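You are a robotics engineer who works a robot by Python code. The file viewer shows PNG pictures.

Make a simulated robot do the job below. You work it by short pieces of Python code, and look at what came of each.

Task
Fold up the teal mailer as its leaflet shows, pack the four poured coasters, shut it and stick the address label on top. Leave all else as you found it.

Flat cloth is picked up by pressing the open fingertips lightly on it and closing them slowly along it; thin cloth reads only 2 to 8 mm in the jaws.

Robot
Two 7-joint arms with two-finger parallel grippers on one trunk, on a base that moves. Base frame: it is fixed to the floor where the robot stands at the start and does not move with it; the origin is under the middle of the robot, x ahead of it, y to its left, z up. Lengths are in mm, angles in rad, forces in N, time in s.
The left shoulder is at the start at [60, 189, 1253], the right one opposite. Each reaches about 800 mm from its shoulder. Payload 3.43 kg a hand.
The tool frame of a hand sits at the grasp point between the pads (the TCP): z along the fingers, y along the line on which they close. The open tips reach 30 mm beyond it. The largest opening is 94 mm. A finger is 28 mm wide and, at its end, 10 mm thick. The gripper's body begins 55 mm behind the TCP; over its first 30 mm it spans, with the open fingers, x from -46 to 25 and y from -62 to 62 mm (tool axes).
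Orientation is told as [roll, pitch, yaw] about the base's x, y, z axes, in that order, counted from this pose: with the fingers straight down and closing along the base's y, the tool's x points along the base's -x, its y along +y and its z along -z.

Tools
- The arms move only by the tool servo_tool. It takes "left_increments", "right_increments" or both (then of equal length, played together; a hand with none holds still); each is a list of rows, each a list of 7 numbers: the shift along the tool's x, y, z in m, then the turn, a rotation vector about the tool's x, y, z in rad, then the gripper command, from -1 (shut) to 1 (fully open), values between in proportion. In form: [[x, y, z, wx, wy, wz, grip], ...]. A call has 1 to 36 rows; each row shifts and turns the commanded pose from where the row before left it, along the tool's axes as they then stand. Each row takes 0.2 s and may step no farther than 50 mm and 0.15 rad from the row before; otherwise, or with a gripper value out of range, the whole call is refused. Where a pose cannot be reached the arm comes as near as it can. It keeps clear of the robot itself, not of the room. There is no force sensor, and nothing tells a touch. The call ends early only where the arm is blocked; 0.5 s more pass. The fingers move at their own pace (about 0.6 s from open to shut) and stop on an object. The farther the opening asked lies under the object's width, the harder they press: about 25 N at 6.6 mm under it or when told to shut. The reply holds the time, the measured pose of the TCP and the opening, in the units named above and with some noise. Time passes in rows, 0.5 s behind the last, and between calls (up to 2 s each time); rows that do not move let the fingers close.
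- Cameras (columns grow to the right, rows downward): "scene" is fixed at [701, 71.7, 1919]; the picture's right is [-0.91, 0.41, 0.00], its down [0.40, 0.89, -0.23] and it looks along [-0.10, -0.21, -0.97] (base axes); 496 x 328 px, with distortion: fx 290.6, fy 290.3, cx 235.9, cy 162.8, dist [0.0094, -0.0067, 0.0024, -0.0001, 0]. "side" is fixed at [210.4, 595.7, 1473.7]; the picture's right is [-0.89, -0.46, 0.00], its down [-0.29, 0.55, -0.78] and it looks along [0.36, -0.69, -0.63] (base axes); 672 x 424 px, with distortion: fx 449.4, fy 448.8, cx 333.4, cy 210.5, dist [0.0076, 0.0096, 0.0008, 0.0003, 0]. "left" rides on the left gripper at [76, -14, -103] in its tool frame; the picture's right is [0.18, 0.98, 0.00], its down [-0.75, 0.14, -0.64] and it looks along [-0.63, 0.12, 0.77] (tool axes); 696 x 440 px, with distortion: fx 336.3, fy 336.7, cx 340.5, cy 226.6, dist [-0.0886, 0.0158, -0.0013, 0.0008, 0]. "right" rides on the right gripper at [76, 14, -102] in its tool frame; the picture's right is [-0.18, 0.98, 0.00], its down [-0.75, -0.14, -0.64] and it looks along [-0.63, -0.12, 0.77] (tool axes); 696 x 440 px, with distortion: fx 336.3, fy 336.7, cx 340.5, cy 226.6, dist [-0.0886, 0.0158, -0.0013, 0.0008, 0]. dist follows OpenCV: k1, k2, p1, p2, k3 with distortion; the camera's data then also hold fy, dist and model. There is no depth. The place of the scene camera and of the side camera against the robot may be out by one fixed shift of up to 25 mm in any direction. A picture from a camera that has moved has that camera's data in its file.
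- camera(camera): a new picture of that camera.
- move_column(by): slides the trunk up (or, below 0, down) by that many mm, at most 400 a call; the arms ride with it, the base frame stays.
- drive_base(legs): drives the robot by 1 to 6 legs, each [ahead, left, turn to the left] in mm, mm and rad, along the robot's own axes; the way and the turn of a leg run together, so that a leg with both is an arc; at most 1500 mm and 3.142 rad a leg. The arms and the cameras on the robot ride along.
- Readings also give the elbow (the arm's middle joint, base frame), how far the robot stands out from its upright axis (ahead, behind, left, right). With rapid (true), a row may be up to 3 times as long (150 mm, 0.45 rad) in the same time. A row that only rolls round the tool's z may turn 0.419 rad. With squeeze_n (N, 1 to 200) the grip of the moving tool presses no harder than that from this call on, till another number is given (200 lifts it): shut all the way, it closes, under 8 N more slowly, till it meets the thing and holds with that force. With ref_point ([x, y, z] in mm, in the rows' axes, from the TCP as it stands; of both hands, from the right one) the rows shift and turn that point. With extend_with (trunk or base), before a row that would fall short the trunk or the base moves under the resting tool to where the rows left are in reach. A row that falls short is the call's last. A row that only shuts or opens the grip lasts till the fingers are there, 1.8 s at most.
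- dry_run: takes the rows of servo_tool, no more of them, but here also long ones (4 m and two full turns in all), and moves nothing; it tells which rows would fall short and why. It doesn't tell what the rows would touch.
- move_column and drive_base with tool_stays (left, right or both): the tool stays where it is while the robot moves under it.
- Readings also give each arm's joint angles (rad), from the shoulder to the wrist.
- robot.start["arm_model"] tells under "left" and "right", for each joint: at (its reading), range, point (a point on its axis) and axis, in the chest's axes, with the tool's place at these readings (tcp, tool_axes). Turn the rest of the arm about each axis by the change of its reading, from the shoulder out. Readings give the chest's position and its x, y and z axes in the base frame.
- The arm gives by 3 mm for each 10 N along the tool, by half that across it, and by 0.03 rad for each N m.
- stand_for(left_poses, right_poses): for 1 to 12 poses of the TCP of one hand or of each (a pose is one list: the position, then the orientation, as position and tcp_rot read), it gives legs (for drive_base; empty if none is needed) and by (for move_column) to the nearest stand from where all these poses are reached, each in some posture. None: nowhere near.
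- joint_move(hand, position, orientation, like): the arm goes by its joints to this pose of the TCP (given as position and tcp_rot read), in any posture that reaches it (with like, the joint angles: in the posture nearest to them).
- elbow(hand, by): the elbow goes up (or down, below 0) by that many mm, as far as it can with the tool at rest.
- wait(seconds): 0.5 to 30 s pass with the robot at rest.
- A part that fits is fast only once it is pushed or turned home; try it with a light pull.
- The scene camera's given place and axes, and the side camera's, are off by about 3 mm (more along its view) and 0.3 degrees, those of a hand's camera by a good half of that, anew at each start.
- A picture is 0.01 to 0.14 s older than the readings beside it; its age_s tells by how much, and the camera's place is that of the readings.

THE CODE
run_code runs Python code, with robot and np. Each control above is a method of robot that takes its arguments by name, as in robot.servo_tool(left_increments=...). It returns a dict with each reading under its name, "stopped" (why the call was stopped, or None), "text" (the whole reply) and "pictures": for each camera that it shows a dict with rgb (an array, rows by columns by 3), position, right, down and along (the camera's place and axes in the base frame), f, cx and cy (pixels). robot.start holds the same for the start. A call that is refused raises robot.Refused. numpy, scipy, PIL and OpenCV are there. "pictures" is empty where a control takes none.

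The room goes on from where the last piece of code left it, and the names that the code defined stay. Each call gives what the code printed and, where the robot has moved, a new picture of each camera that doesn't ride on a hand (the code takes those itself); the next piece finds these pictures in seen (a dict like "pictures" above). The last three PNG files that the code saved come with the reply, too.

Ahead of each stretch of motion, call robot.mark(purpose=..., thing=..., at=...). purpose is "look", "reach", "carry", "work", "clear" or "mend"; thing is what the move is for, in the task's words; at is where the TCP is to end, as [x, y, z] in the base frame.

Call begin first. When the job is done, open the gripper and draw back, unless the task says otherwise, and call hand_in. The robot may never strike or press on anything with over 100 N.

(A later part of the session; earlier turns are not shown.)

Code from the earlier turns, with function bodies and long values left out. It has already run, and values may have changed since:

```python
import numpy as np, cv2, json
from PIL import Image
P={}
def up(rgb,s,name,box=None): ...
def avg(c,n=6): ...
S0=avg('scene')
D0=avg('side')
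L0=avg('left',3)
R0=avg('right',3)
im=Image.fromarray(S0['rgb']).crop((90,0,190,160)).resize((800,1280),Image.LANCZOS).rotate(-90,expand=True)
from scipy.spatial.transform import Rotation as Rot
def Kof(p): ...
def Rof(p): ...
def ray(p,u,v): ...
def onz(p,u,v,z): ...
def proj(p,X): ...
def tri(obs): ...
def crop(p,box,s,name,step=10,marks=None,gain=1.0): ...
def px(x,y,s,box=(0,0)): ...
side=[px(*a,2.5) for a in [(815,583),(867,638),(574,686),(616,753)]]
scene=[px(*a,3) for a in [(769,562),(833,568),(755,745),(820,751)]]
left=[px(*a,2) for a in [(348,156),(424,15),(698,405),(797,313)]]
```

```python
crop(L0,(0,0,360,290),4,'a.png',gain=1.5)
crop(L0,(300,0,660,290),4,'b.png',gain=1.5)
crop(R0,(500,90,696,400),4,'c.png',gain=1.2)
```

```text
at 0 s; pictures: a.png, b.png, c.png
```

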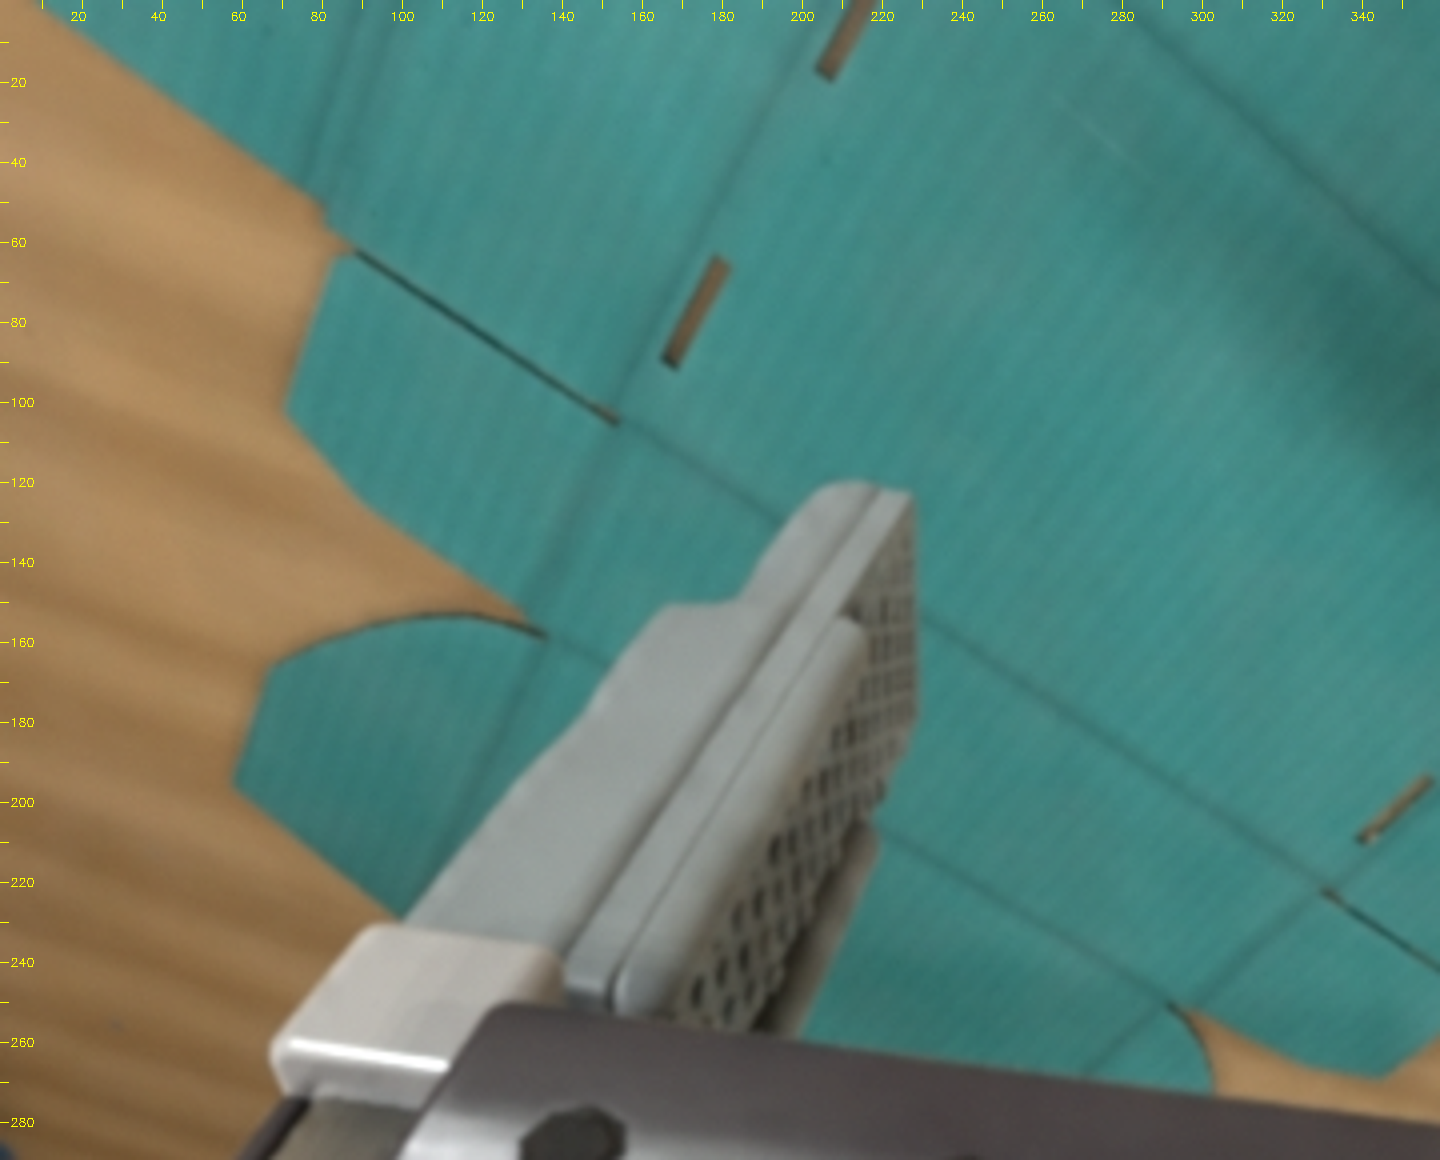

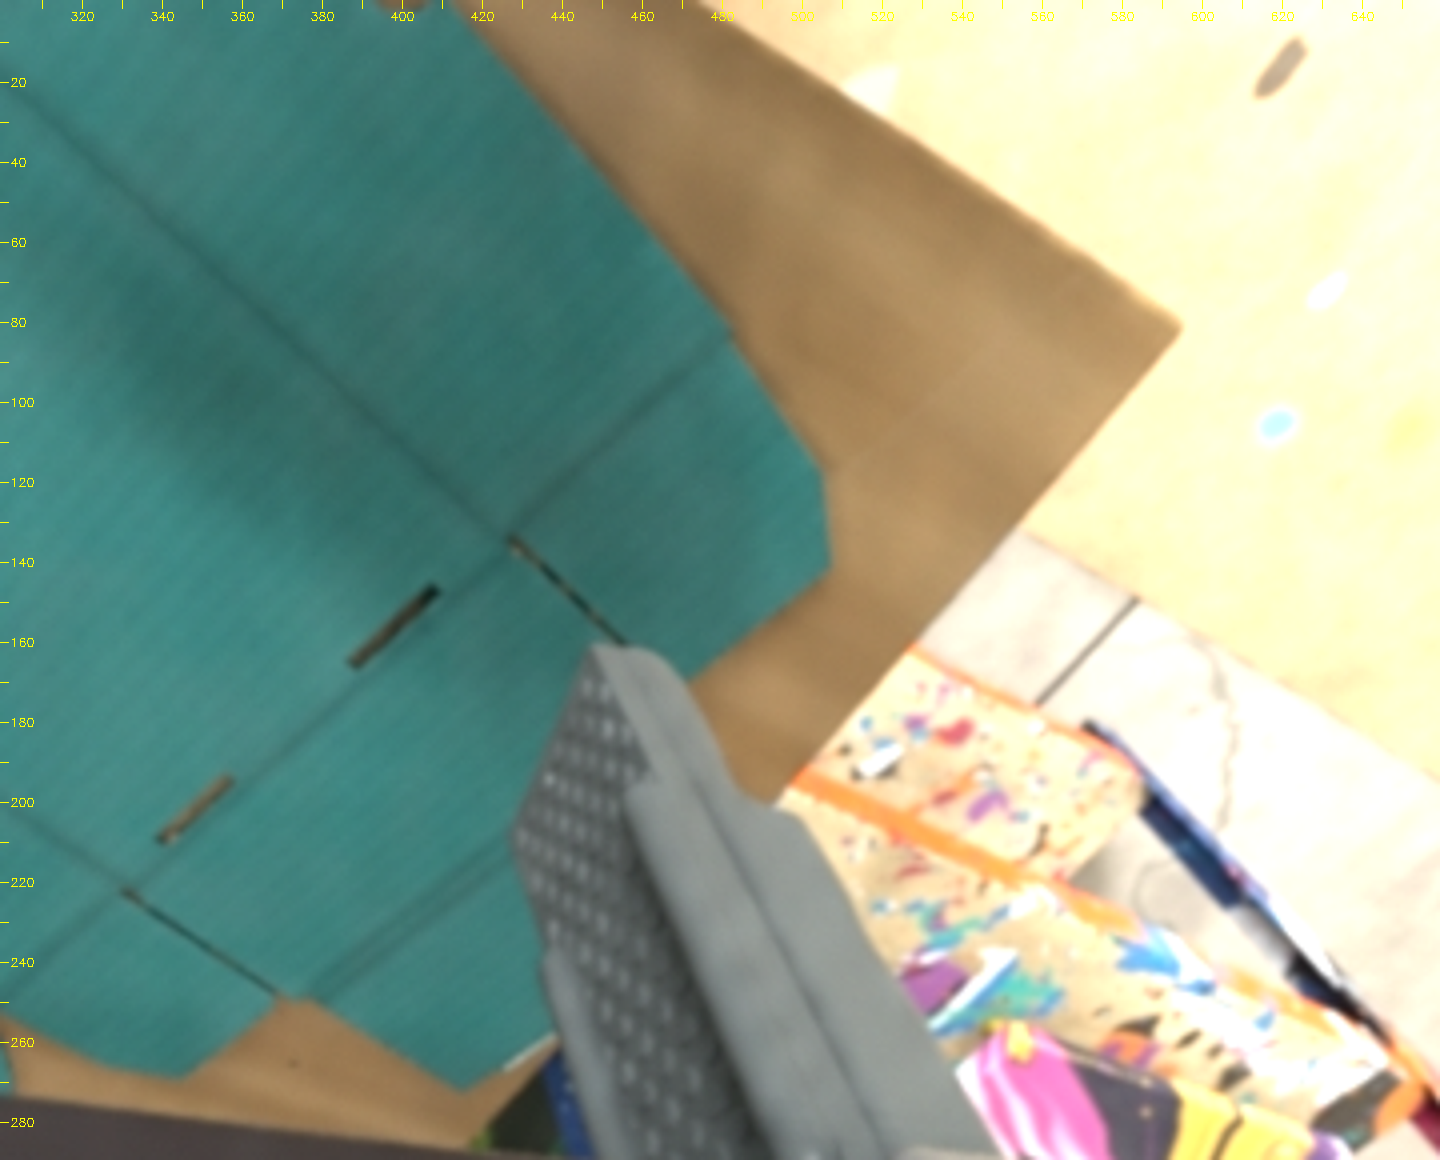

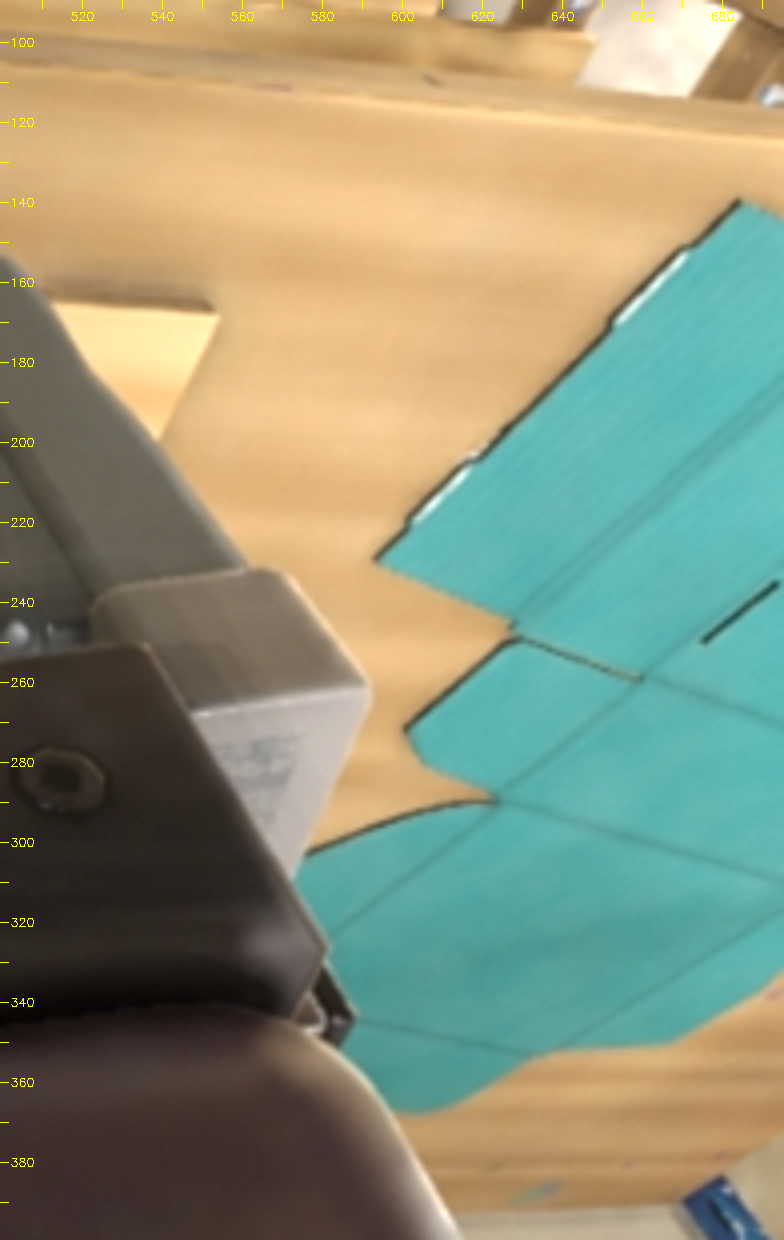

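```python
from scipy.optimize import least_squares
sd=lambda x,y:px(x,y,5,(130,150)); sc=lambda x,y:px(x,y,7,(150,130))
la=lambda x,y:px(x,y,4,(0,0)); lb=lambda x,y:px(x,y,4,(300,0)); ra=lambda x,y:px(x,y,4,(500,90))
pts={
 'slotBR':dict(D=sd(982,417),S=sc(744,399),L=la(695,313),R=ra(741,614)),
 'slotFR':dict(D=sd(1085,527),S=sc(895,414)),
 'slotBL':dict(D=sd(500,621),S=sc(709,827),L=lb(194,809)),
 'slotFL':dict(D=sd(583,757),S=sc(865,845),L=lb(393,626)),
 'cutBR':dict(D=sd(945,368),S=sc(676,384),L=la(617,420),R=ra(643,678)),
 'cutFL':dict(D=sd(612,830),S=sc(937,863),L=lb(511,539)),
 'cutBL':dict(D=sd(455,567),S=sc(633,832),L=lb(124,890)),
 'earBRtip':dict(D=sd(1018,255),S=sc(590,246),L=la(287,412),R=ra(406,730)),
 'earFLtip':dict(D=sd(483,1037),S=sc(1036,1021),L=lb(832,567)),
 'earBLtip':dict(D=sd(241,556),S=sc(514,965),L=lb(180,1078)),
 'inLB':dict(D=sd(72,736),S=sc(619,1152),L=lb(463,1092)),
 'inLF':dict(D=sd(182,1015),S=sc(903,1181)),
 'inRB':dict(D=sd(1231,264),S=sc(715,115),R=ra(376,559)),
 'inRF':dict(D=sd(1425,436),S=sc(970,142),R=ra(740,200)),
 'lidBR':dict(D=sd(851,288),S=sc(544,383),L=la(547,637),R=ra(499,801)),
 'lidBL':dict(D=sd(409,456),S=sc(496,793),L=la(1168,1003)),
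 'flapRtip':dict(S=sc(340,251),L=la(234,783)),
 'flapLtip':dict(D=sd(183,357),S=sc(251,901)),
 'tblFL':dict(S=sc(1225,1069),L=lb(1183,326),D=px(611,1022,2.5)),
}
cams={'D':D0,'S':S0,'L':L0,'R':R0}
def adj(p,dp,dr):
    q=dict(p); M=Rof(p)@Rot.from_rotvec(dr).as_matrix().T
    q['position']=np.array(p['position'])+dp; q['right'],q['down'],q['along']=M; return q
names=list(pts)
X0=np.array([tri([(cams[c],*pts[n][c]) for c in pts[n]])[0][:2] for n in names])
def unpack(x):
    z=x[0];sh=x[1:4];cs={}
    for i,c in enumerate('DSLR'):
        cs[c]=adj(cams[c],x[4+6*i:7+6*i]+(sh if c in 'DS' else 0),x[7+6*i:10+6*i])
    return z,sh,cs,x[28:].reshape(-1,2)
def res(x):
    z,sh,cs,X=unpack(x);r=[]
    for n,xy in zip(names,X):
        for c in pts[n]:
            r+=list((proj(cs[c],[*xy,z-(2 if n=='tblFL' else 0)])[0]-pts[n][c])/0.5)
    r+=list(sh/14)
    for i,c in enumerate('DSLR'):
        k=1 if c in 'DS' else .6
        r+=list(x[4+6*i:7+6*i]/(2.5*k))+list(x[7+6*i:10+6*i]/(0.004*k))
    return np.array(r)
x0=np.r_[815,np.zeros(27),X0.ravel()]
sol=least_squares(res,x0,x_scale='jac',loss='soft_l1')
z,sh,cs,X=unpack(sol.x)
cov=np.linalg.inv(sol.jac.T@sol.jac)
print(z,sh,np.sqrt(np.diag(cov))[:4],np.sqrt(np.mean(sol.fun**2)))
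for i,c in enumerate('DSLR'): print(c,sol.x[4+6*i:7+6*i],sol.x[7+6*i:10+6*i]*1000)
for n,xy in zip(names,X): print(n,xy,{c:(proj(cs[c],[*xy,z])[0]-pts[n][c]).round(1).tolist() for c in pts[n]})
PT=dict(zip(names,X)); ZB=z
corr={c:(sol.x[4+6*i:7+6*i]+(sh if c in 'DS' else 0),sol.x[7+6*i:10+6*i]) for i,c in enumerate('DSLR')}
```

```text
800.4298804172454 [  0.4   4.  -20.1] [1.8 3.1 3.8 4.3] 0.4351246219999417
D [-0.2  0.9  1.3] [ 0.4 -0.7 -1. ]
S [ 0.2 -0.7 -2. ] [-1.8 -0.9  1.2]
L [-0.2  0.2 -0.5] [-0.1  0.2 -0.1]
R [ 0.2 -0.3  0.6] [-0.4 -1.1 -0.2]
slotBR [564.6 -46.7] {'D': [-0.0, 0.2], 'S': [0.1, 0.0], 'L': [0.1, 0.1], 'R': [-0.5, -0.9]}
slotFR [494.4  -6.2] {'D': [0.0, 0.1], 'S': [-0.1, -0.0]}
slotBL [677.4 147.3] {'D': [-0.0, -0.1], 'S': [-0.2, 0.1], 'L': [0.0, -0.1]}
slotFL [607.1 188.5] {'D': [0.0, -0.1], 'S': [0.0, 0.1], 'L': [0.1, 0.0]}
cutBR [594.8 -69.7] {'D': [0.3, -0.1], 'S': [0.1, -0.0], 'L': [0.1, 0.2], 'R': [-0.0, -0.1]}
cutFL [576.8 211.7] {'D': [0.4, 0.2], 'S': [0.1, 0.0], 'L': [-0.0, 0.2]}
cutBL [712.5 131.9] {'D': [-0.2, -0.1], 'S': [0.1, -0.5], 'L': [0.1, -0.0]}
earBRtip [ 605.5 -157.9] {'D': [-0.4, 0.1], 'S': [0.3, 0.3], 'L': [-0.0, -0.2], 'R': [-0.1, 0.2]}
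earFLtip [566.4 300.3] {'D': [-0.0, -0.3], 'S': [-0.1, 0.1], 'L': [0.1, -0.1]}
earBLtip [794.5 166.3] {'D': [-0.1, -0.3], 'S': [0.2, -0.4], 'L': [0.2, 0.0]}
inLB [783.2 268.7] {'D': [-0.0, 0.2], 'S': [-0.0, -0.2], 'L': [-0.1, 0.0]}
inLF [660.4 339.8] {'D': [0.1, -0.0], 'S': [-0.0, 0.2]}
inRB [ 510.5 -198.1] {'D': [0.2, 0.3], 'S': [0.3, 0.2], 'R': [-0.1, 0.2]}
inRF [ 389.1 -127.1] {'D': [0.0, -0.8], 'S': [-0.4, -0.1], 'R': [0.2, -0.1]}
lidBR [662.3 -99.9] {'D': [0.2, 0.0], 'S': [-0.5, 0.2], 'L': [-0.2, -0.1], 'R': [0.5, 0.5]}
lidBL [771.4  87.7] {'D': [0.2, 0.1], 'S': [-0.1, 0.5], 'L': [-0.1, -0.0]}
flapRtip [ 733.5 -214. ] {'S': [-0.1, -0.0], 'L': [0.0, -0.0]}
flapLtip [905.6  82.5] {'D': [-0.1, 0.1], 'S': [0.0, -0.2]}
tblFL [488.2 358.5] {'S': [0.2, -0.4], 'L': [1.0, 0.5], 'D': [-0.5, -0.4]}
at 0 s; pictures: none, as the robot has not moved
```

```python
def fix(p,c):
    return adj(p,*corr[{'side':'D','scene':'S'}[c]]) if c in('side','scene') else p
Dc,Sc,Lc,Rc=cs['D'],cs['S'],cs['L'],cs['R']
C0=(PT['slotBR']+PT['slotFR']+PT['slotBL']+PT['slotFL'])/4
vv=(PT['inLB']+PT['inLF']-PT['inRB']-PT['inRF']); vv/=np.linalg.norm(vv)
TH0=np.arctan2(-vv[0],vv[1]); print(C0,np.degrees(TH0))
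class Fr:
    def __init__(s,c,th,z=800.): s.c=np.array([c[0],c[1],z]); s.th=th; s.R=Rot.from_euler('z',th).as_matrix()
    def w(s,p): return np.array(p,float)@s.R.T+s.c
    def l(s,p): return (np.array(p,float)-s.c)@s.R
B=Fr(C0,TH0,ZB)
for n in names: print(n,B.l([*PT[n],ZB]))
def rect(p,F,ur,vr,h=0,s=2,name=None,gain=1.0,grid=50,lines=None):
    # picture: up = +u, left = +v
    U,V=np.meshgrid(np.arange(ur[1],ur[0],-1/s),np.arange(vr[1],vr[0],-1/s),indexing='ij')
    X=F.w(np.stack([U.ravel(),V.ravel(),np.full(U.size,h)],1))
    Y=(X-p['position'])@Rof(p).T; x=Y[:,0]/Y[:,2];y=Y[:,1]/Y[:,2];r2=x*x+y*y;k1,k2,p1,p2,k3=p['dist']
    f=1+k1*r2+k2*r2*r2; xd=x*f+2*p1*x*y+p2*(r2+2*x*x); yd=y*f+p1*(r2+2*y*y)+2*p2*x*y
    mx=(p['f']*xd+p['cx']);my=(p['fy']*yd+p['cy']); mx[Y[:,2]<1]=-10
    im=cv2.remap(np.clip(np.asarray(p['rgb'],float)*gain,0,255).astype(np.uint8),mx.reshape(U.shape).astype('f4'),my.reshape(U.shape).astype('f4'),cv2.INTER_CUBIC)
    if grid:
      for u in range(int(np.ceil(ur[0]/grid))*grid,int(ur[1]),grid):
        yy=int((ur[1]-u)*s); cv2.putText(im,str(u),(2,yy+4),0,0.45,(255,255,0),1)
        for v in range(int(np.ceil(vr[0]/grid))*grid,int(vr[1]),grid):
            cv2.drawMarker(im,(int((vr[1]-v)*s),yy),(255,255,0),cv2.MARKER_CROSS,7,1)
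      for v in range(int(np.ceil(vr[0]/grid))*grid,int(vr[1]),grid): cv2.putText(im,str(v),(int((vr[1]-v)*s)-12,12),0,0.45,(255,255,0),1)
    if lines:
        for ln in lines:
            cv2.polylines(im,[np.array([[(vr[1]-v)*s,(ur[1]-u)*s] for u,v in ln],np.int32)],False,(255,0,0),1)
    if name: Image.fromarray(im).save(name)
    return im
rect(Dc,B,(-200,400),(-320,320),s=2,name='a.png');rect(Lc,B,(-200,400),(-320,320),s=2,name='b.png',gain=1.5)
W=Fr((0,0),0,ZB)
rect(Sc,W,(100,1200),(-900,600),s=1,name='c.png',gain=1.3,grid=100);
```

```text
[585.9  70.7] -30.229742999414604
slotBR [  40.7 -112.2    0. ]
slotFR [ -40.3 -112.5    0. ]
slotBL [ 40.5 112.3   0. ]
slotFL [-40.9 112.5   0. ]
cutBR [  78.5 -116.8    0. ]
cutFL [-78.8 117.2   0. ]
cutBL [ 78.6 116.6   0. ]
earBRtip [ 132.1 -187.7    0. ]
earFLtip [-132.4  188.6    0. ]
earBLtip [132.2 187.6   0. ]
inLB [ 70.9 270.4   0. ]
inLF [-71.1 270.    0. ]
inRB [  70.2 -270.2    0. ]
inRF [ -70.4 -270.     0. ]
lidBR [ 152.  -108.9    0. ]
lidBL [151.7 108.1   0. ]
flapRtip [ 270.9 -171.7    0. ]
flapLtip [270.4 171.2   0. ]
tblFL [-229.3  199.5    0. ]
at 0 s; pictures: a.png, b.png, c.png
```

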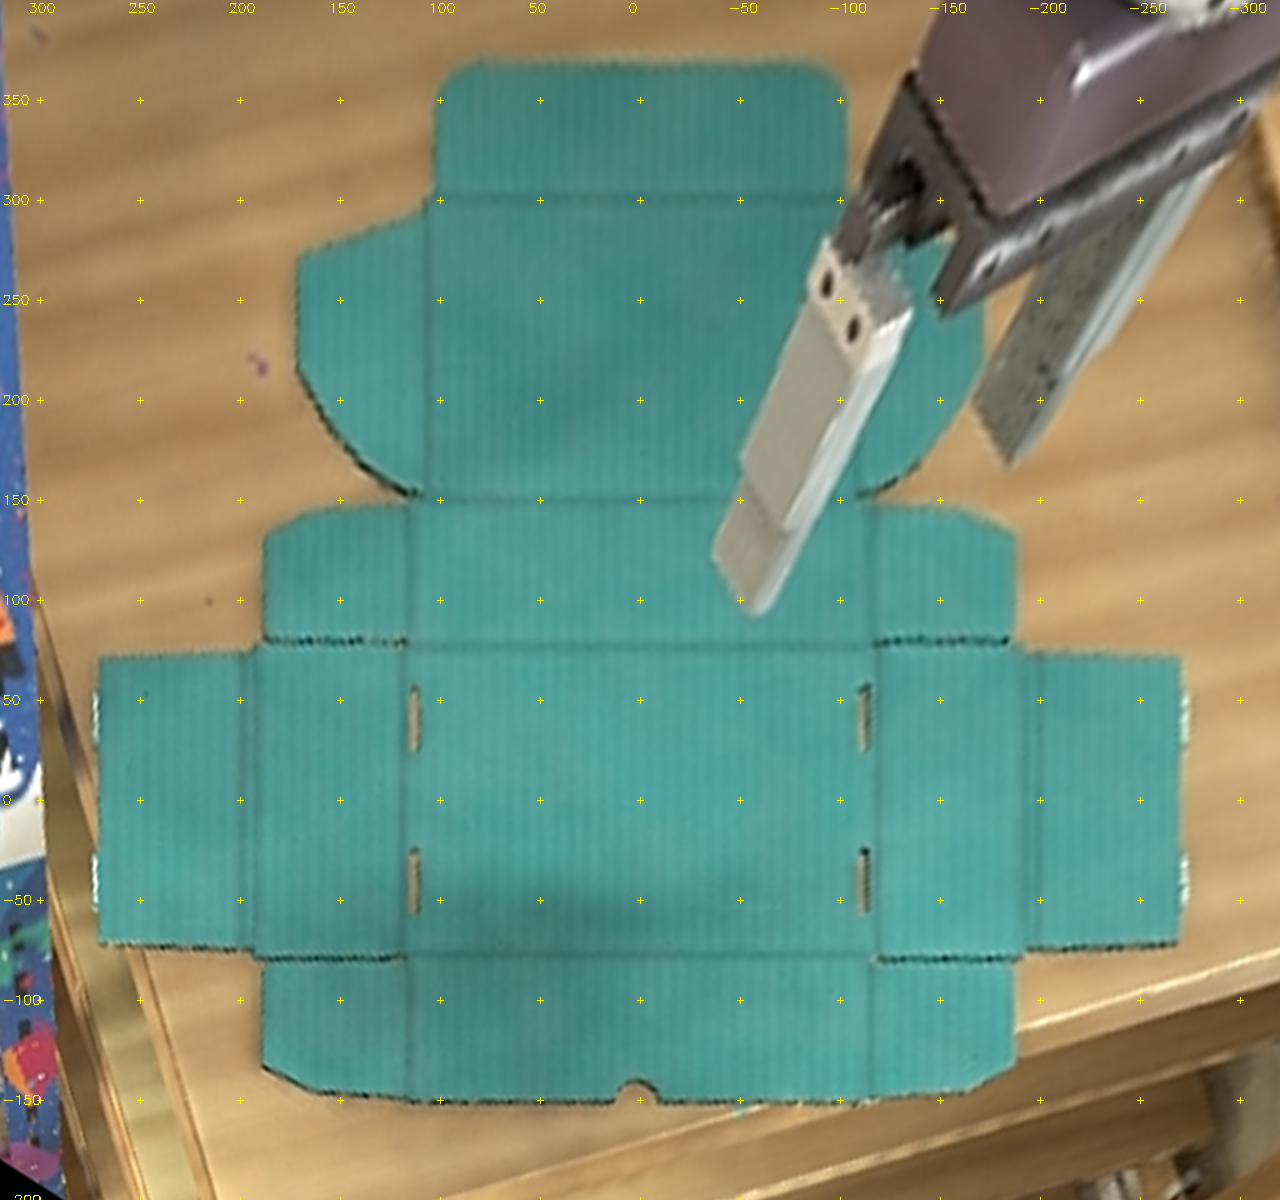

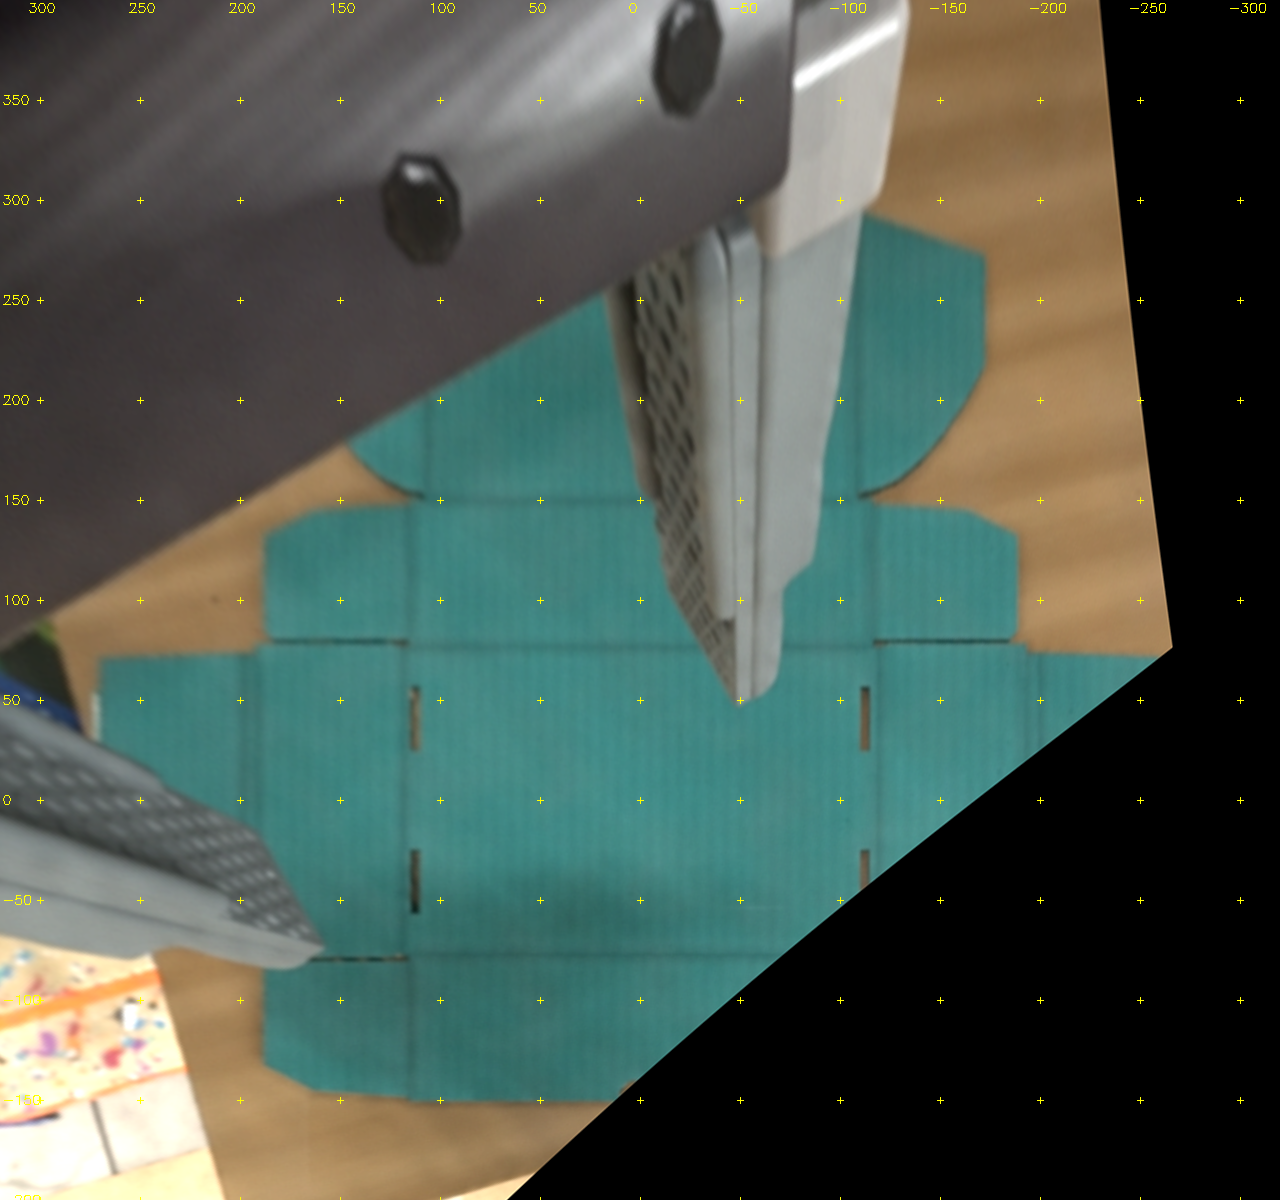

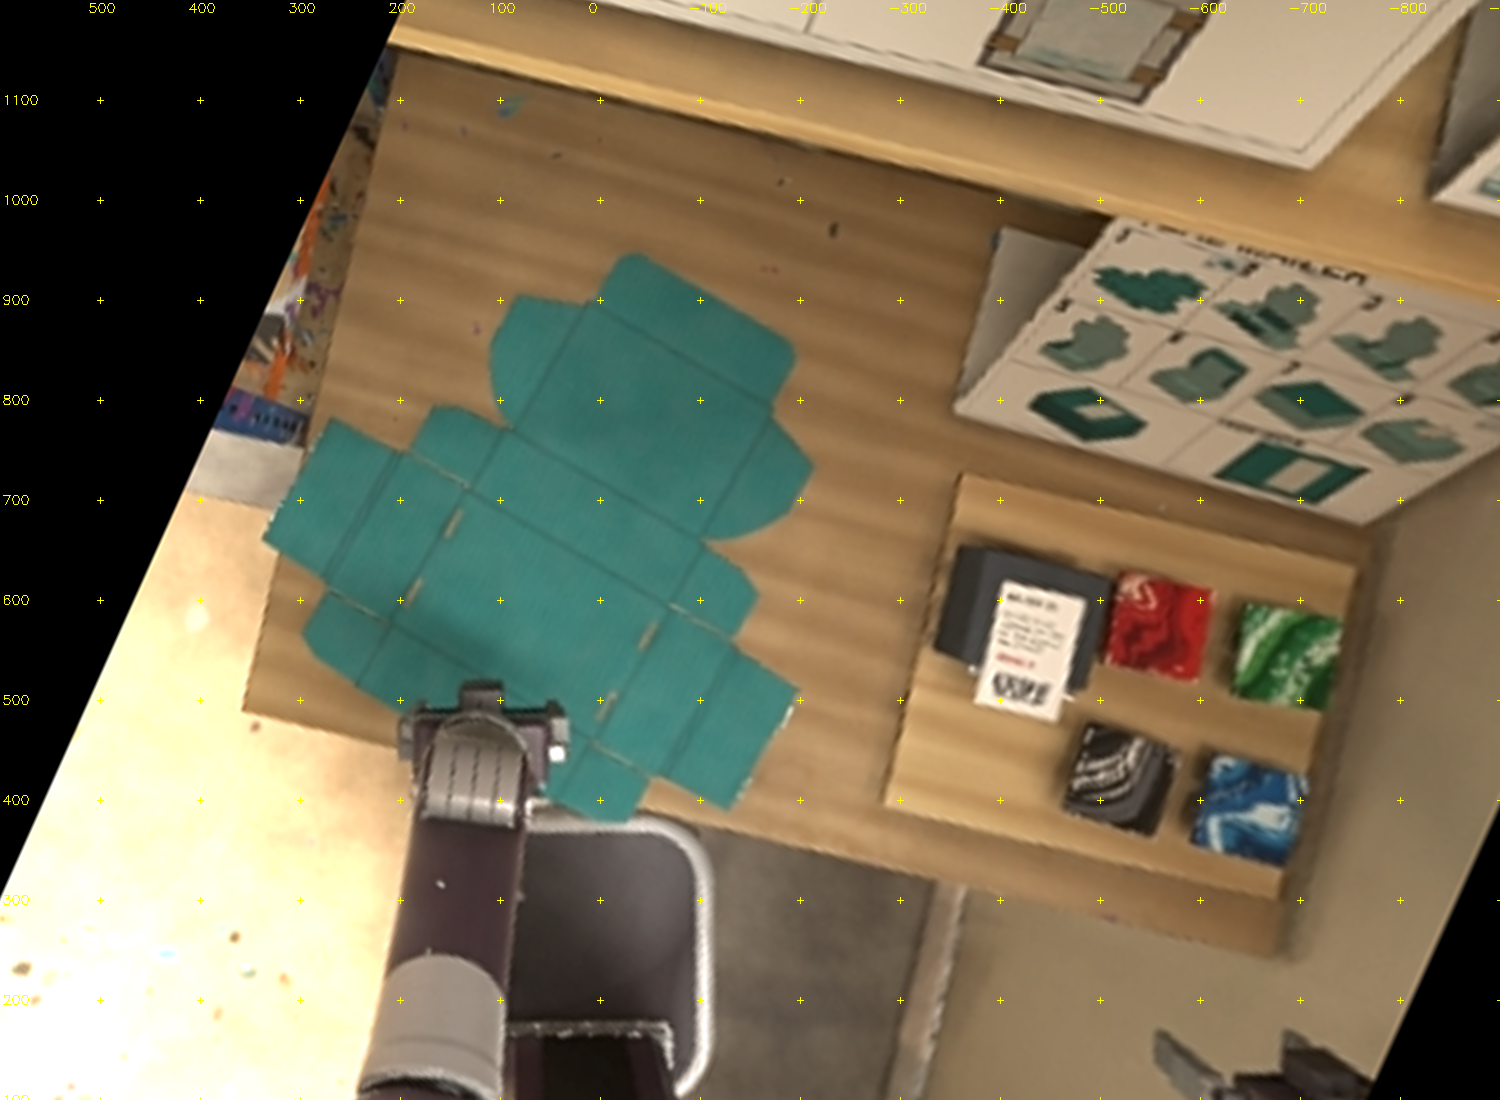

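```python
crop(D0,(320,80,540,210),7,'a.png')
crop(S0,(160,15,280,140),10,'b.png',gain=1.4)
crop(R0,(160,70,570,310),3.6,'c.png',gain=1.5)
```

```text
at 0 s; pictures: a.png, b.png, c.png
```

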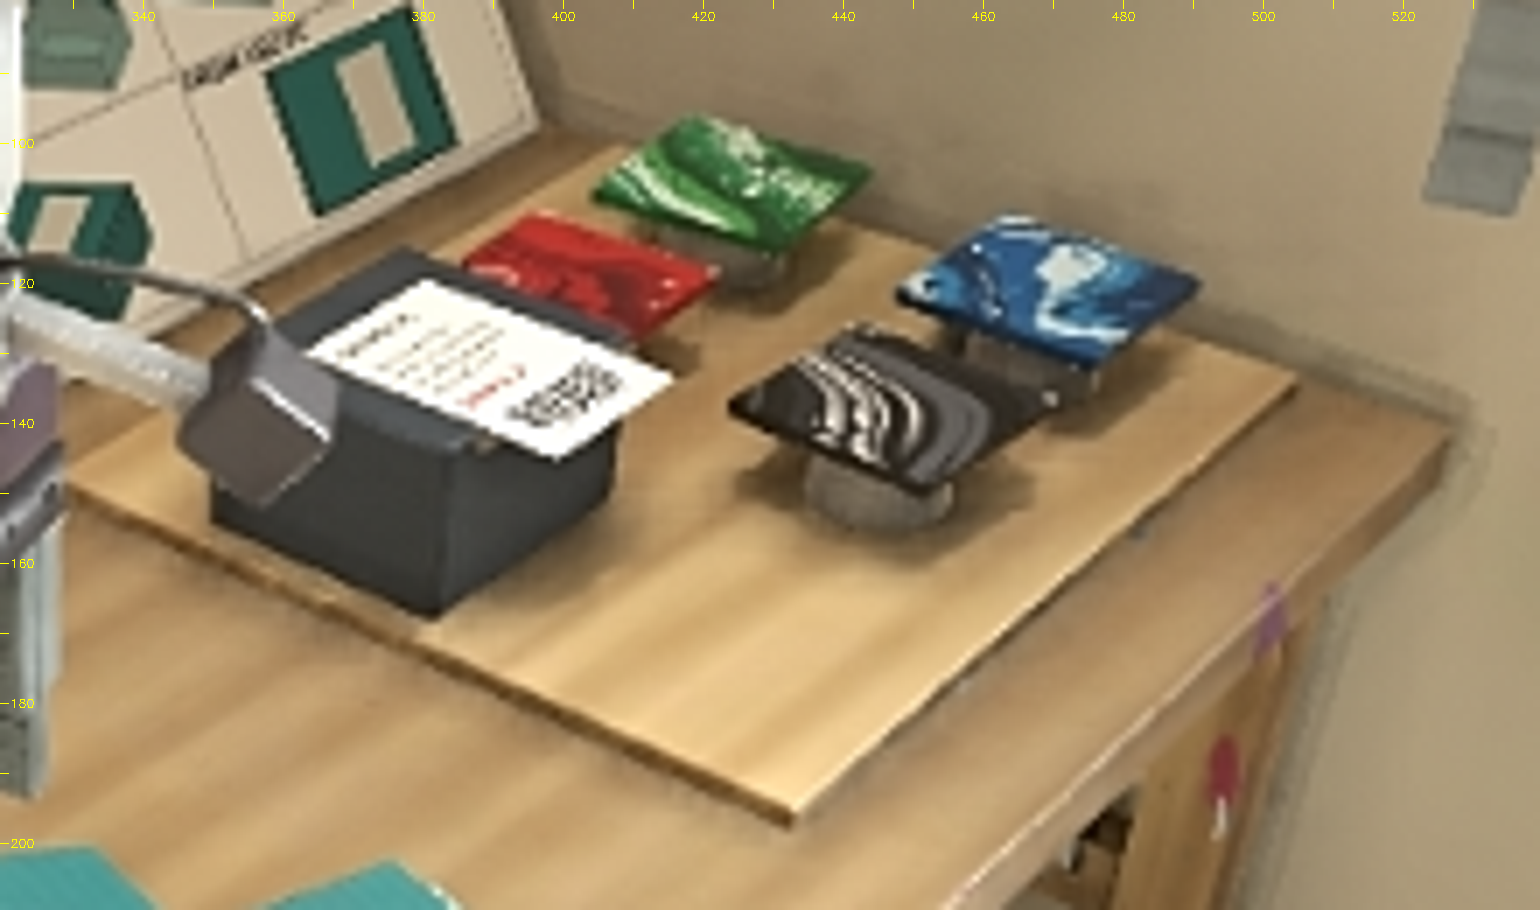

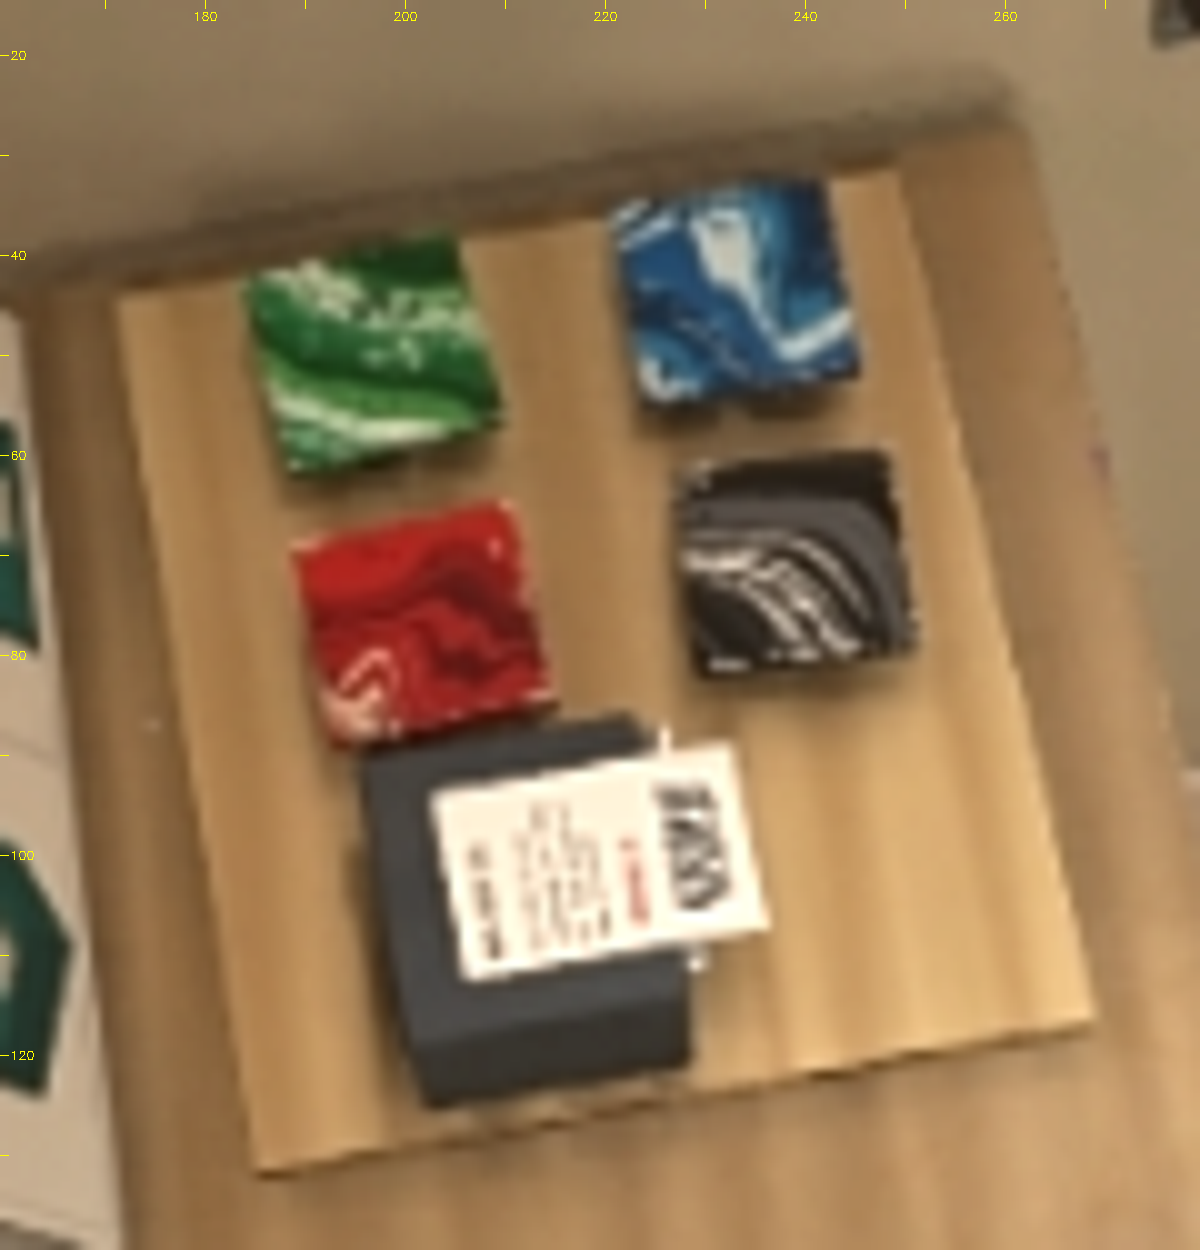

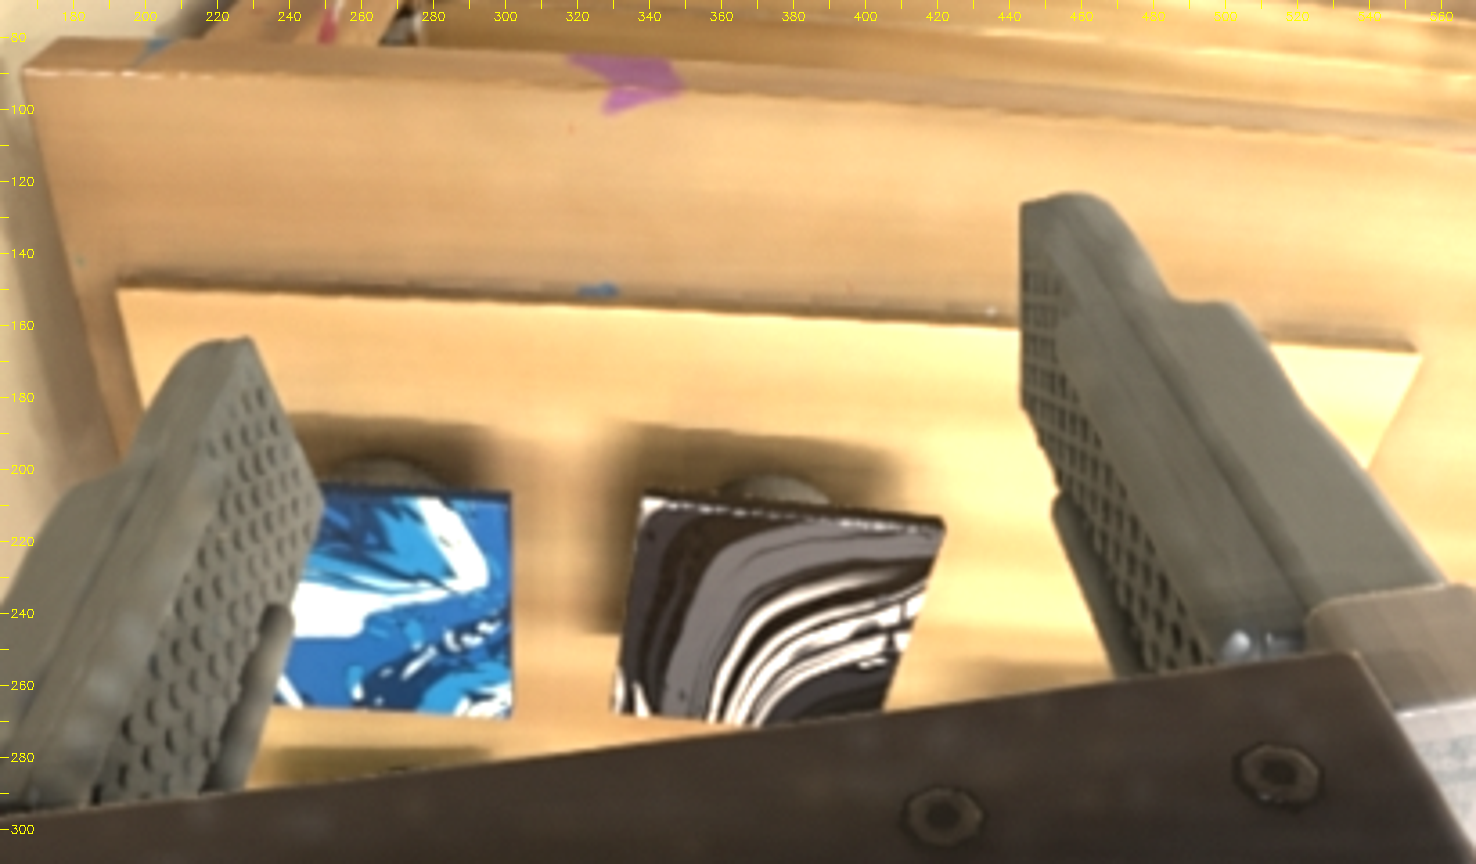

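```python
d7=lambda x,y:px(x,y,7,(320,80)); s10=lambda x,y:px(x,y,10,(160,15)); r36=lambda x,y:px(x,y,3.6,(160,70))
O={
'blk_FL':[(Dc,*d7(925,485)),(Sc,*s10(917,648)),(Rc,*r36(946,529))],
'blk_FR':[(Dc,*d7(1060,397)),(Sc,*s10(892,450)),(Rc,*r36(643,499))],
'blk_BL':[(Dc,*d7(729,401)),(Sc,*s10(697,675))],
'blk_BR':[(Dc,*d7(862,320)),(Sc,*s10(676,465)),(Rc,*r36(612,712))],
'blu_FL':[(Dc,*d7(1090,360)),(Sc,*s10(862,372)),(Rc,*r36(511,501))],
'blu_BL':[(Dc,*d7(895,290)),(Sc,*s10(640,402)),(Rc,*r36(511,718))],
'blu_FR':[(Dc,*d7(1203,280)),(Sc,*s10(826,176))],
'blu_BR':[(Dc,*d7(1015,212)),(Sc,*s10(610,205))],
'grn_FL':[(Dc,*d7(775,247)),(Sc,*s10(505,420))],
'grn_BL':[(Dc,*d7(590,192)),(Sc,*s10(286,470))],
'grn_FR':[(Dc,*d7(877,170)),(Sc,*s10(456,230))],
'grn_BR':[(Dc,*d7(700,114)),(Sc,*s10(243,277))],
'red_FR':[(Dc,*d7(721,270)),(Sc,*s10(514,500))],
'red_BR':[(Dc,*d7(532,209)),(Sc,*s10(291,541))],
'lab_FL':[(Dc,*d7(556,460)),(Sc,*s10(769,928))],
'lab_FR':[(Dc,*d7(675,378)),(Sc,*s10(730,742))],
'lab_BR':[(Dc,*d7(427,279)),(Sc,*s10(431,793))],
'lab_BL':[(Dc,*d7(303,355)),(Sc,*s10(464,980))],
'dis_BR':[(Dc,*d7(402,244)),(Sc,*s10(360,755))],
'dis_FL':[(Dc,*d7(440,452)),(Sc,*s10(686,1008))],
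'dis_FLb':[(Dc,*d7(432,620)),(Sc,*s10(692,1068))],
'brd_FL':[(Dc,*d7(792,814)),(Sc,*s10(1095,1017)),(Rc,*r36(1422,354))],
'brd_FR':[(Dc,*d7(1299,378)),(Sc,*s10(895,169)),(Rc,*r36(117,290))],
'tbl_FR':[(Dc,*d7(1452,432)),(Sc,*s10(1022,127)),(Rc,*r36(22,72))],
'leaf_botR':[(Dc,*d7(541,128)),(Sc,*s10(24,315))],
}
TA=np.arctan2(-(488.2-243),358.5+678)
Q={}
for k,o in O.items():
    Q[k],e=tri(o); print(k,Q[k],e)
e=PT['tblFL']-Q['tbl_FR'][:2]; TA=np.arctan2(-e[0],e[1]); print('table yaw',np.degrees(TA),np.linalg.norm(e))
T=Fr(PT['tblFL'],TA,798.5)
for k in Q: print(k,T.l(Q[k]))
for a,b in [('blk_FL','blk_FR'),('blk_FL','blk_BL'),('blk_BR','blk_FR'),('blu_FL','blu_BL'),('blu_FL','blu_FR'),('grn_FL','grn_BL'),('grn_FL','grn_FR'),('lab_FL','lab_FR'),('lab_FL','lab_BL')]: print(a,b,np.linalg.norm(Q[a]-Q[b]))
print('blank in T',T.l([*C0,800]))
# fingertip geometry in the tool frame from the right camera
def toolR(rpy): return Rot.from_euler('xyz',rpy).as_matrix()@np.diag([-1.,1,-1])
Rr=toolR(robot.start['right_tcp_rot']); pr=np.array(robot.start['right_position'])
for nm,uv in [('padcorner+y',r36(1021,203)),('pad far+y',r36(1022,405)),('outer top',r36(1075,192)),('outer',r36(1115,208)),('step in',r36(1172,298)),('step out',r36(1232,304)),('root',r36(1445,585)),('padcorner-y',r36(247,337)),('far-y',r36(325,500))]:
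    o,d=ray(R0,*uv); o=Rr.T@(o-pr); d=Rr.T@d
    xs=-14 if 'far' in nm else 14
    print(nm,o+d*(xs-o[0])/d[0])
```

```text
blk_FL [ 403.4 -437.2  850.8] [0.5, 1.2, 1.1]
blk_FR [ 375.2 -521.6  852.2] [1.1, 1.2, 0.8]
blk_BL [ 488.1 -463.8  850.7] [0.7, 0.7]
blk_BR [ 459.5 -548.9  852.8] [1.0, 2.0, 1.6]
blu_FL [ 371.3 -559.6  850.3] [1.0, 0.8, 1.7]
blu_BL [ 458.4 -583.7  850. ] [1.6, 2.0, 1.7]
blu_FR [ 347.  -649.8  850.6] [0.1, 0.1]
blu_BR [ 432.6 -675.6  850. ] [1.4, 1.4]
grn_FL [ 512.9 -600.7  849.3] [0.0, 0.0]
grn_BL [ 601.8 -618.2  847. ] [0.6, 0.6]
grn_FR [ 496.2 -690.5  849.7] [0.4, 0.4]
grn_BR [ 583.7 -706.3  850.9] [1.7, 1.7]
red_FR [ 524.5 -563.6  852.8] [0.1, 0.1]
red_BR [ 613.9 -583.3  852.1] [1.0, 1.0]
lab_FL [ 513.7 -339.6  882.9] [0.3, 0.3]
lab_FR [ 495.7 -415.5  883. ] [0.5, 0.5]
lab_BR [ 607.3 -443.   884.3] [0.5, 0.5]
lab_BL [ 625.8 -368.   882.9] [0.2, 0.2]
dis_BR [ 627.  -467.9  884. ] [0.9, 0.9]
dis_FL [ 553.6 -324.2  882.8] [1.5, 1.5]
dis_FLb [ 552.1 -327.8  810. ] [0.6, 0.6]
brd_FL [ 396.8 -279.8  807.1] [1.6, 2.0, 1.0]
brd_FR [ 303.3 -667.8  807.5] [1.1, 2.4, 2.4]
tbl_FR [ 240.2 -670.8  797.2] [1.3, 2.7, 2.6]
leaf_botR [ 673.2 -759.9  804.7] [1.3, 1.3]
table yaw -13.54509671526443 1058.7573754305865
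blk_FL [ 104.  -793.5   52.3]
blk_FR [  96.3 -882.1   53.7]
blk_BL [ 192.5 -799.5   52.2]
blk_BR [ 184.6 -888.9   54.3]
blu_FL [ 101.4 -920.    51.8]
blu_BL [ 191.7 -923.    51.5]
blu_FR [   98.9 -1013.4    52.1]
blu_BR [  188.2 -1018.4    51.5]
grn_FL [ 248.7 -926.8   50.8]
grn_BL [ 339.2 -922.9   48.5]
grn_FR [  253.4 -1018.     51.2]
grn_BR [  342.2 -1012.9    52.4]
red_FR [ 251.2 -888.    54.3]
red_BR [ 342.8 -886.2   53.6]
lab_FL [ 188.3 -672.8   84.4]
lab_FR [ 188.6 -750.7   84.5]
lab_BR [ 303.6 -751.3   85.8]
lab_BL [ 303.9 -674.1   84.4]
dis_BR [ 328.5 -771.    85.5]
dis_FL [ 223.5 -648.4   84.3]
dis_FLb [ 222.9 -652.3   11.5]
brd_FL [  60.6 -642.     8.6]
brd_FR [   60.6 -1041.1     9. ]
tbl_FR [    0.  -1058.8    -1.3]
leaf_botR [  441.8 -1044.      6.2]
blk_FL blk_FR 88.99725213335047
blk_FL blk_BL 88.74431837604784
blk_BR blk_FR 88.54713683899496
blu_FL blu_BL 90.2910940775089
blu_FL blu_FR 93.44733396756988
grn_FL grn_BL 90.65655392123969
grn_FL grn_FR 91.37985364652195
lab_FL lab_FR 77.95617031394451
lab_FL lab_BL 115.65912178246896
blank in T [ 162.4 -256.9    1.5]
padcorner+y [14.  44.3 27. ]
pad far+y [-14.   44.6  27.7]
outer top [14.  50.6 27.6]
outer [14.  53.5 22. ]
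step in [14.  52.7  1.2]
step out [14.  57.5 -1.5]
root [ 14.   57.5 -42.2]
padcorner-y [ 14.  -48.9  27. ]
far-y [-14.  -49.9  30.7]
at 0 s; pictures: none, as the robot has not moved
```

```python
AM=robot.start['arm_model']
ST={k:v for k,v in robot.start.items() if k not in('pictures','arm_model','text')}
def upd(r):
    for k,v in r.items():
        if k not in('pictures','text'): ST[k]=v
    return r
def orth(M):
    u,s,vt=np.linalg.svd(np.array(M,float)); return u@vt
def fk(h,q,full=False):
    m=AM[h];R=np.eye(3);t=np.zeros(3);pts_=[];ax=[]
    for i in range(7):
        a=np.array(m['axis'][i]);a=a/np.linalg.norm(a);p=np.array(m['point'][i])
        pts_.append(R@p+t);ax.append(R@a)
        Ri=Rot.from_rotvec(a*(q[i]-m['at'][i])).as_matrix()
        t=t+R@(p-Ri@p);R=R@Ri
    P_=R@np.array(m['tcp'])+t;Rt=R@orth(np.array(m['tool_axes']).T)
    return (P_,Rt,np.array(pts_),np.array(ax)) if full else (P_,Rt)
def chest_now(): return np.array(ST['chest position']),orth(np.array(ST['chest axes']).T)
def ik(h,P_,R_,q0,ch=None,it=60):
    c,Rc_=ch or chest_now(); Pc=Rc_.T@(np.array(P_)-c); Rt=Rc_.T@R_
    lo,hi=np.array(AM[h]['range']).T; lo=lo+0.03;hi=hi-0.03; q=np.clip(np.array(q0,float),lo,hi)
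    for k in range(it):
        p,R,pt,ax=fk(h,q,True)
        e=np.r_[(Pc-p)/300,Rot.from_matrix(Rt@R.T).as_rotvec()]
        if np.linalg.norm(e)<3e-4: break
        J=np.vstack([np.cross(ax,p-pt).T/300,ax.T]); act=np.ones(7)
        for _ in range(3):
            Ja=J*act; dq=Ja.T@np.linalg.solve(Ja@Ja.T+1e-3*np.eye(6),e)
            bad=((q<=lo+1e-6)&(dq<0))|((q>=hi-1e-6)&(dq>0))
            if not bad.any():break
            act[bad]=0
        n=np.abs(dq).max(); q=np.clip(q+dq*min(1,0.3/max(n,1e-9)),lo,hi)
    return q,np.linalg.norm(e[:3])*300,np.linalg.norm(e[3:])
for h in('left','right'):
    c,Rc_=chest_now();p,R,pt,ax=fk(h,ST[h+'_joint angles'],True);print(h,Rc_@p+c,ST[h+'_position']);print(pt@Rc_.T+c)
# reach of a vertical gripper with tips on the table, for chest heights
for zc in (1100,1150,1200,1253):
  for tilt in (0,20,35):
    ch=(np.array([1.7,-13.4,zc]),chest_now()[1]);ok=[]
    q=ST['left_joint angles']
    for d in range(200,800,20):
        q,e,a=ik('left',[60+d,189,830],toolR([0,-np.radians(tilt),0]),q,ch)
        if e<1 and a<.01: ok.append(d)
    print(zc,tilt,ok[:1],ok[-1:])
# shelf post and wall shelf
print(T.l(onz(Sc,*px(735,905,3),800)),T.l(tri([(Dc,*px(300,745,2.5)),(Lc,*px(1003,388,2))])[0]))
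crop(S0,(100,250,340,328),6,'a.png',gain=1.4); crop(D0,(0,0,220,424),3,'b.png')
```

```text
left [ 519.5  119.  1025.4] [521.0, 106.9, 1027.9]
[[  59.7  189.1 1152.5]
 [  59.7  189.1 1252.5]
 [ 179.3  171.4 1355.3]
 [ 326.4  149.6 1421.1]
 [ 406.3  137.8 1374.6]
 [ 519.1  121.  1230.3]
 [ 519.2  120.4 1160.4]]
right [ 246.3 -483.2 1028. ] [248.8, -494.0, 1022.8]
[[  59.7 -188.5 1152.5]
 [  59.7 -188.5 1252.5]
 [  98.4 -249.3 1394. ]
 [ 175.  -369.8 1471.6]
 [ 209.5 -423.9 1403.9]
 [ 245.9 -481.1 1232.9]
 [ 246.1 -481.8 1163. ]]
1100 0 [200] [540]
1100 20 [200] [640]
1100 35 [200] [700]
1150 0 [200] [560]
1150 20 [200] [640]
1150 35 [200] [680]
1200 0 [200] [540]
1200 20 [200] [620]
1200 35 [200] [660]
1253 0 [200] [540]
1253 20 [200] [600]
1253 35 [200] [640]
[289.4   9.3   1.5] [183.9   9.8  68.3]
at 0 s; pictures: a.png, b.png
```

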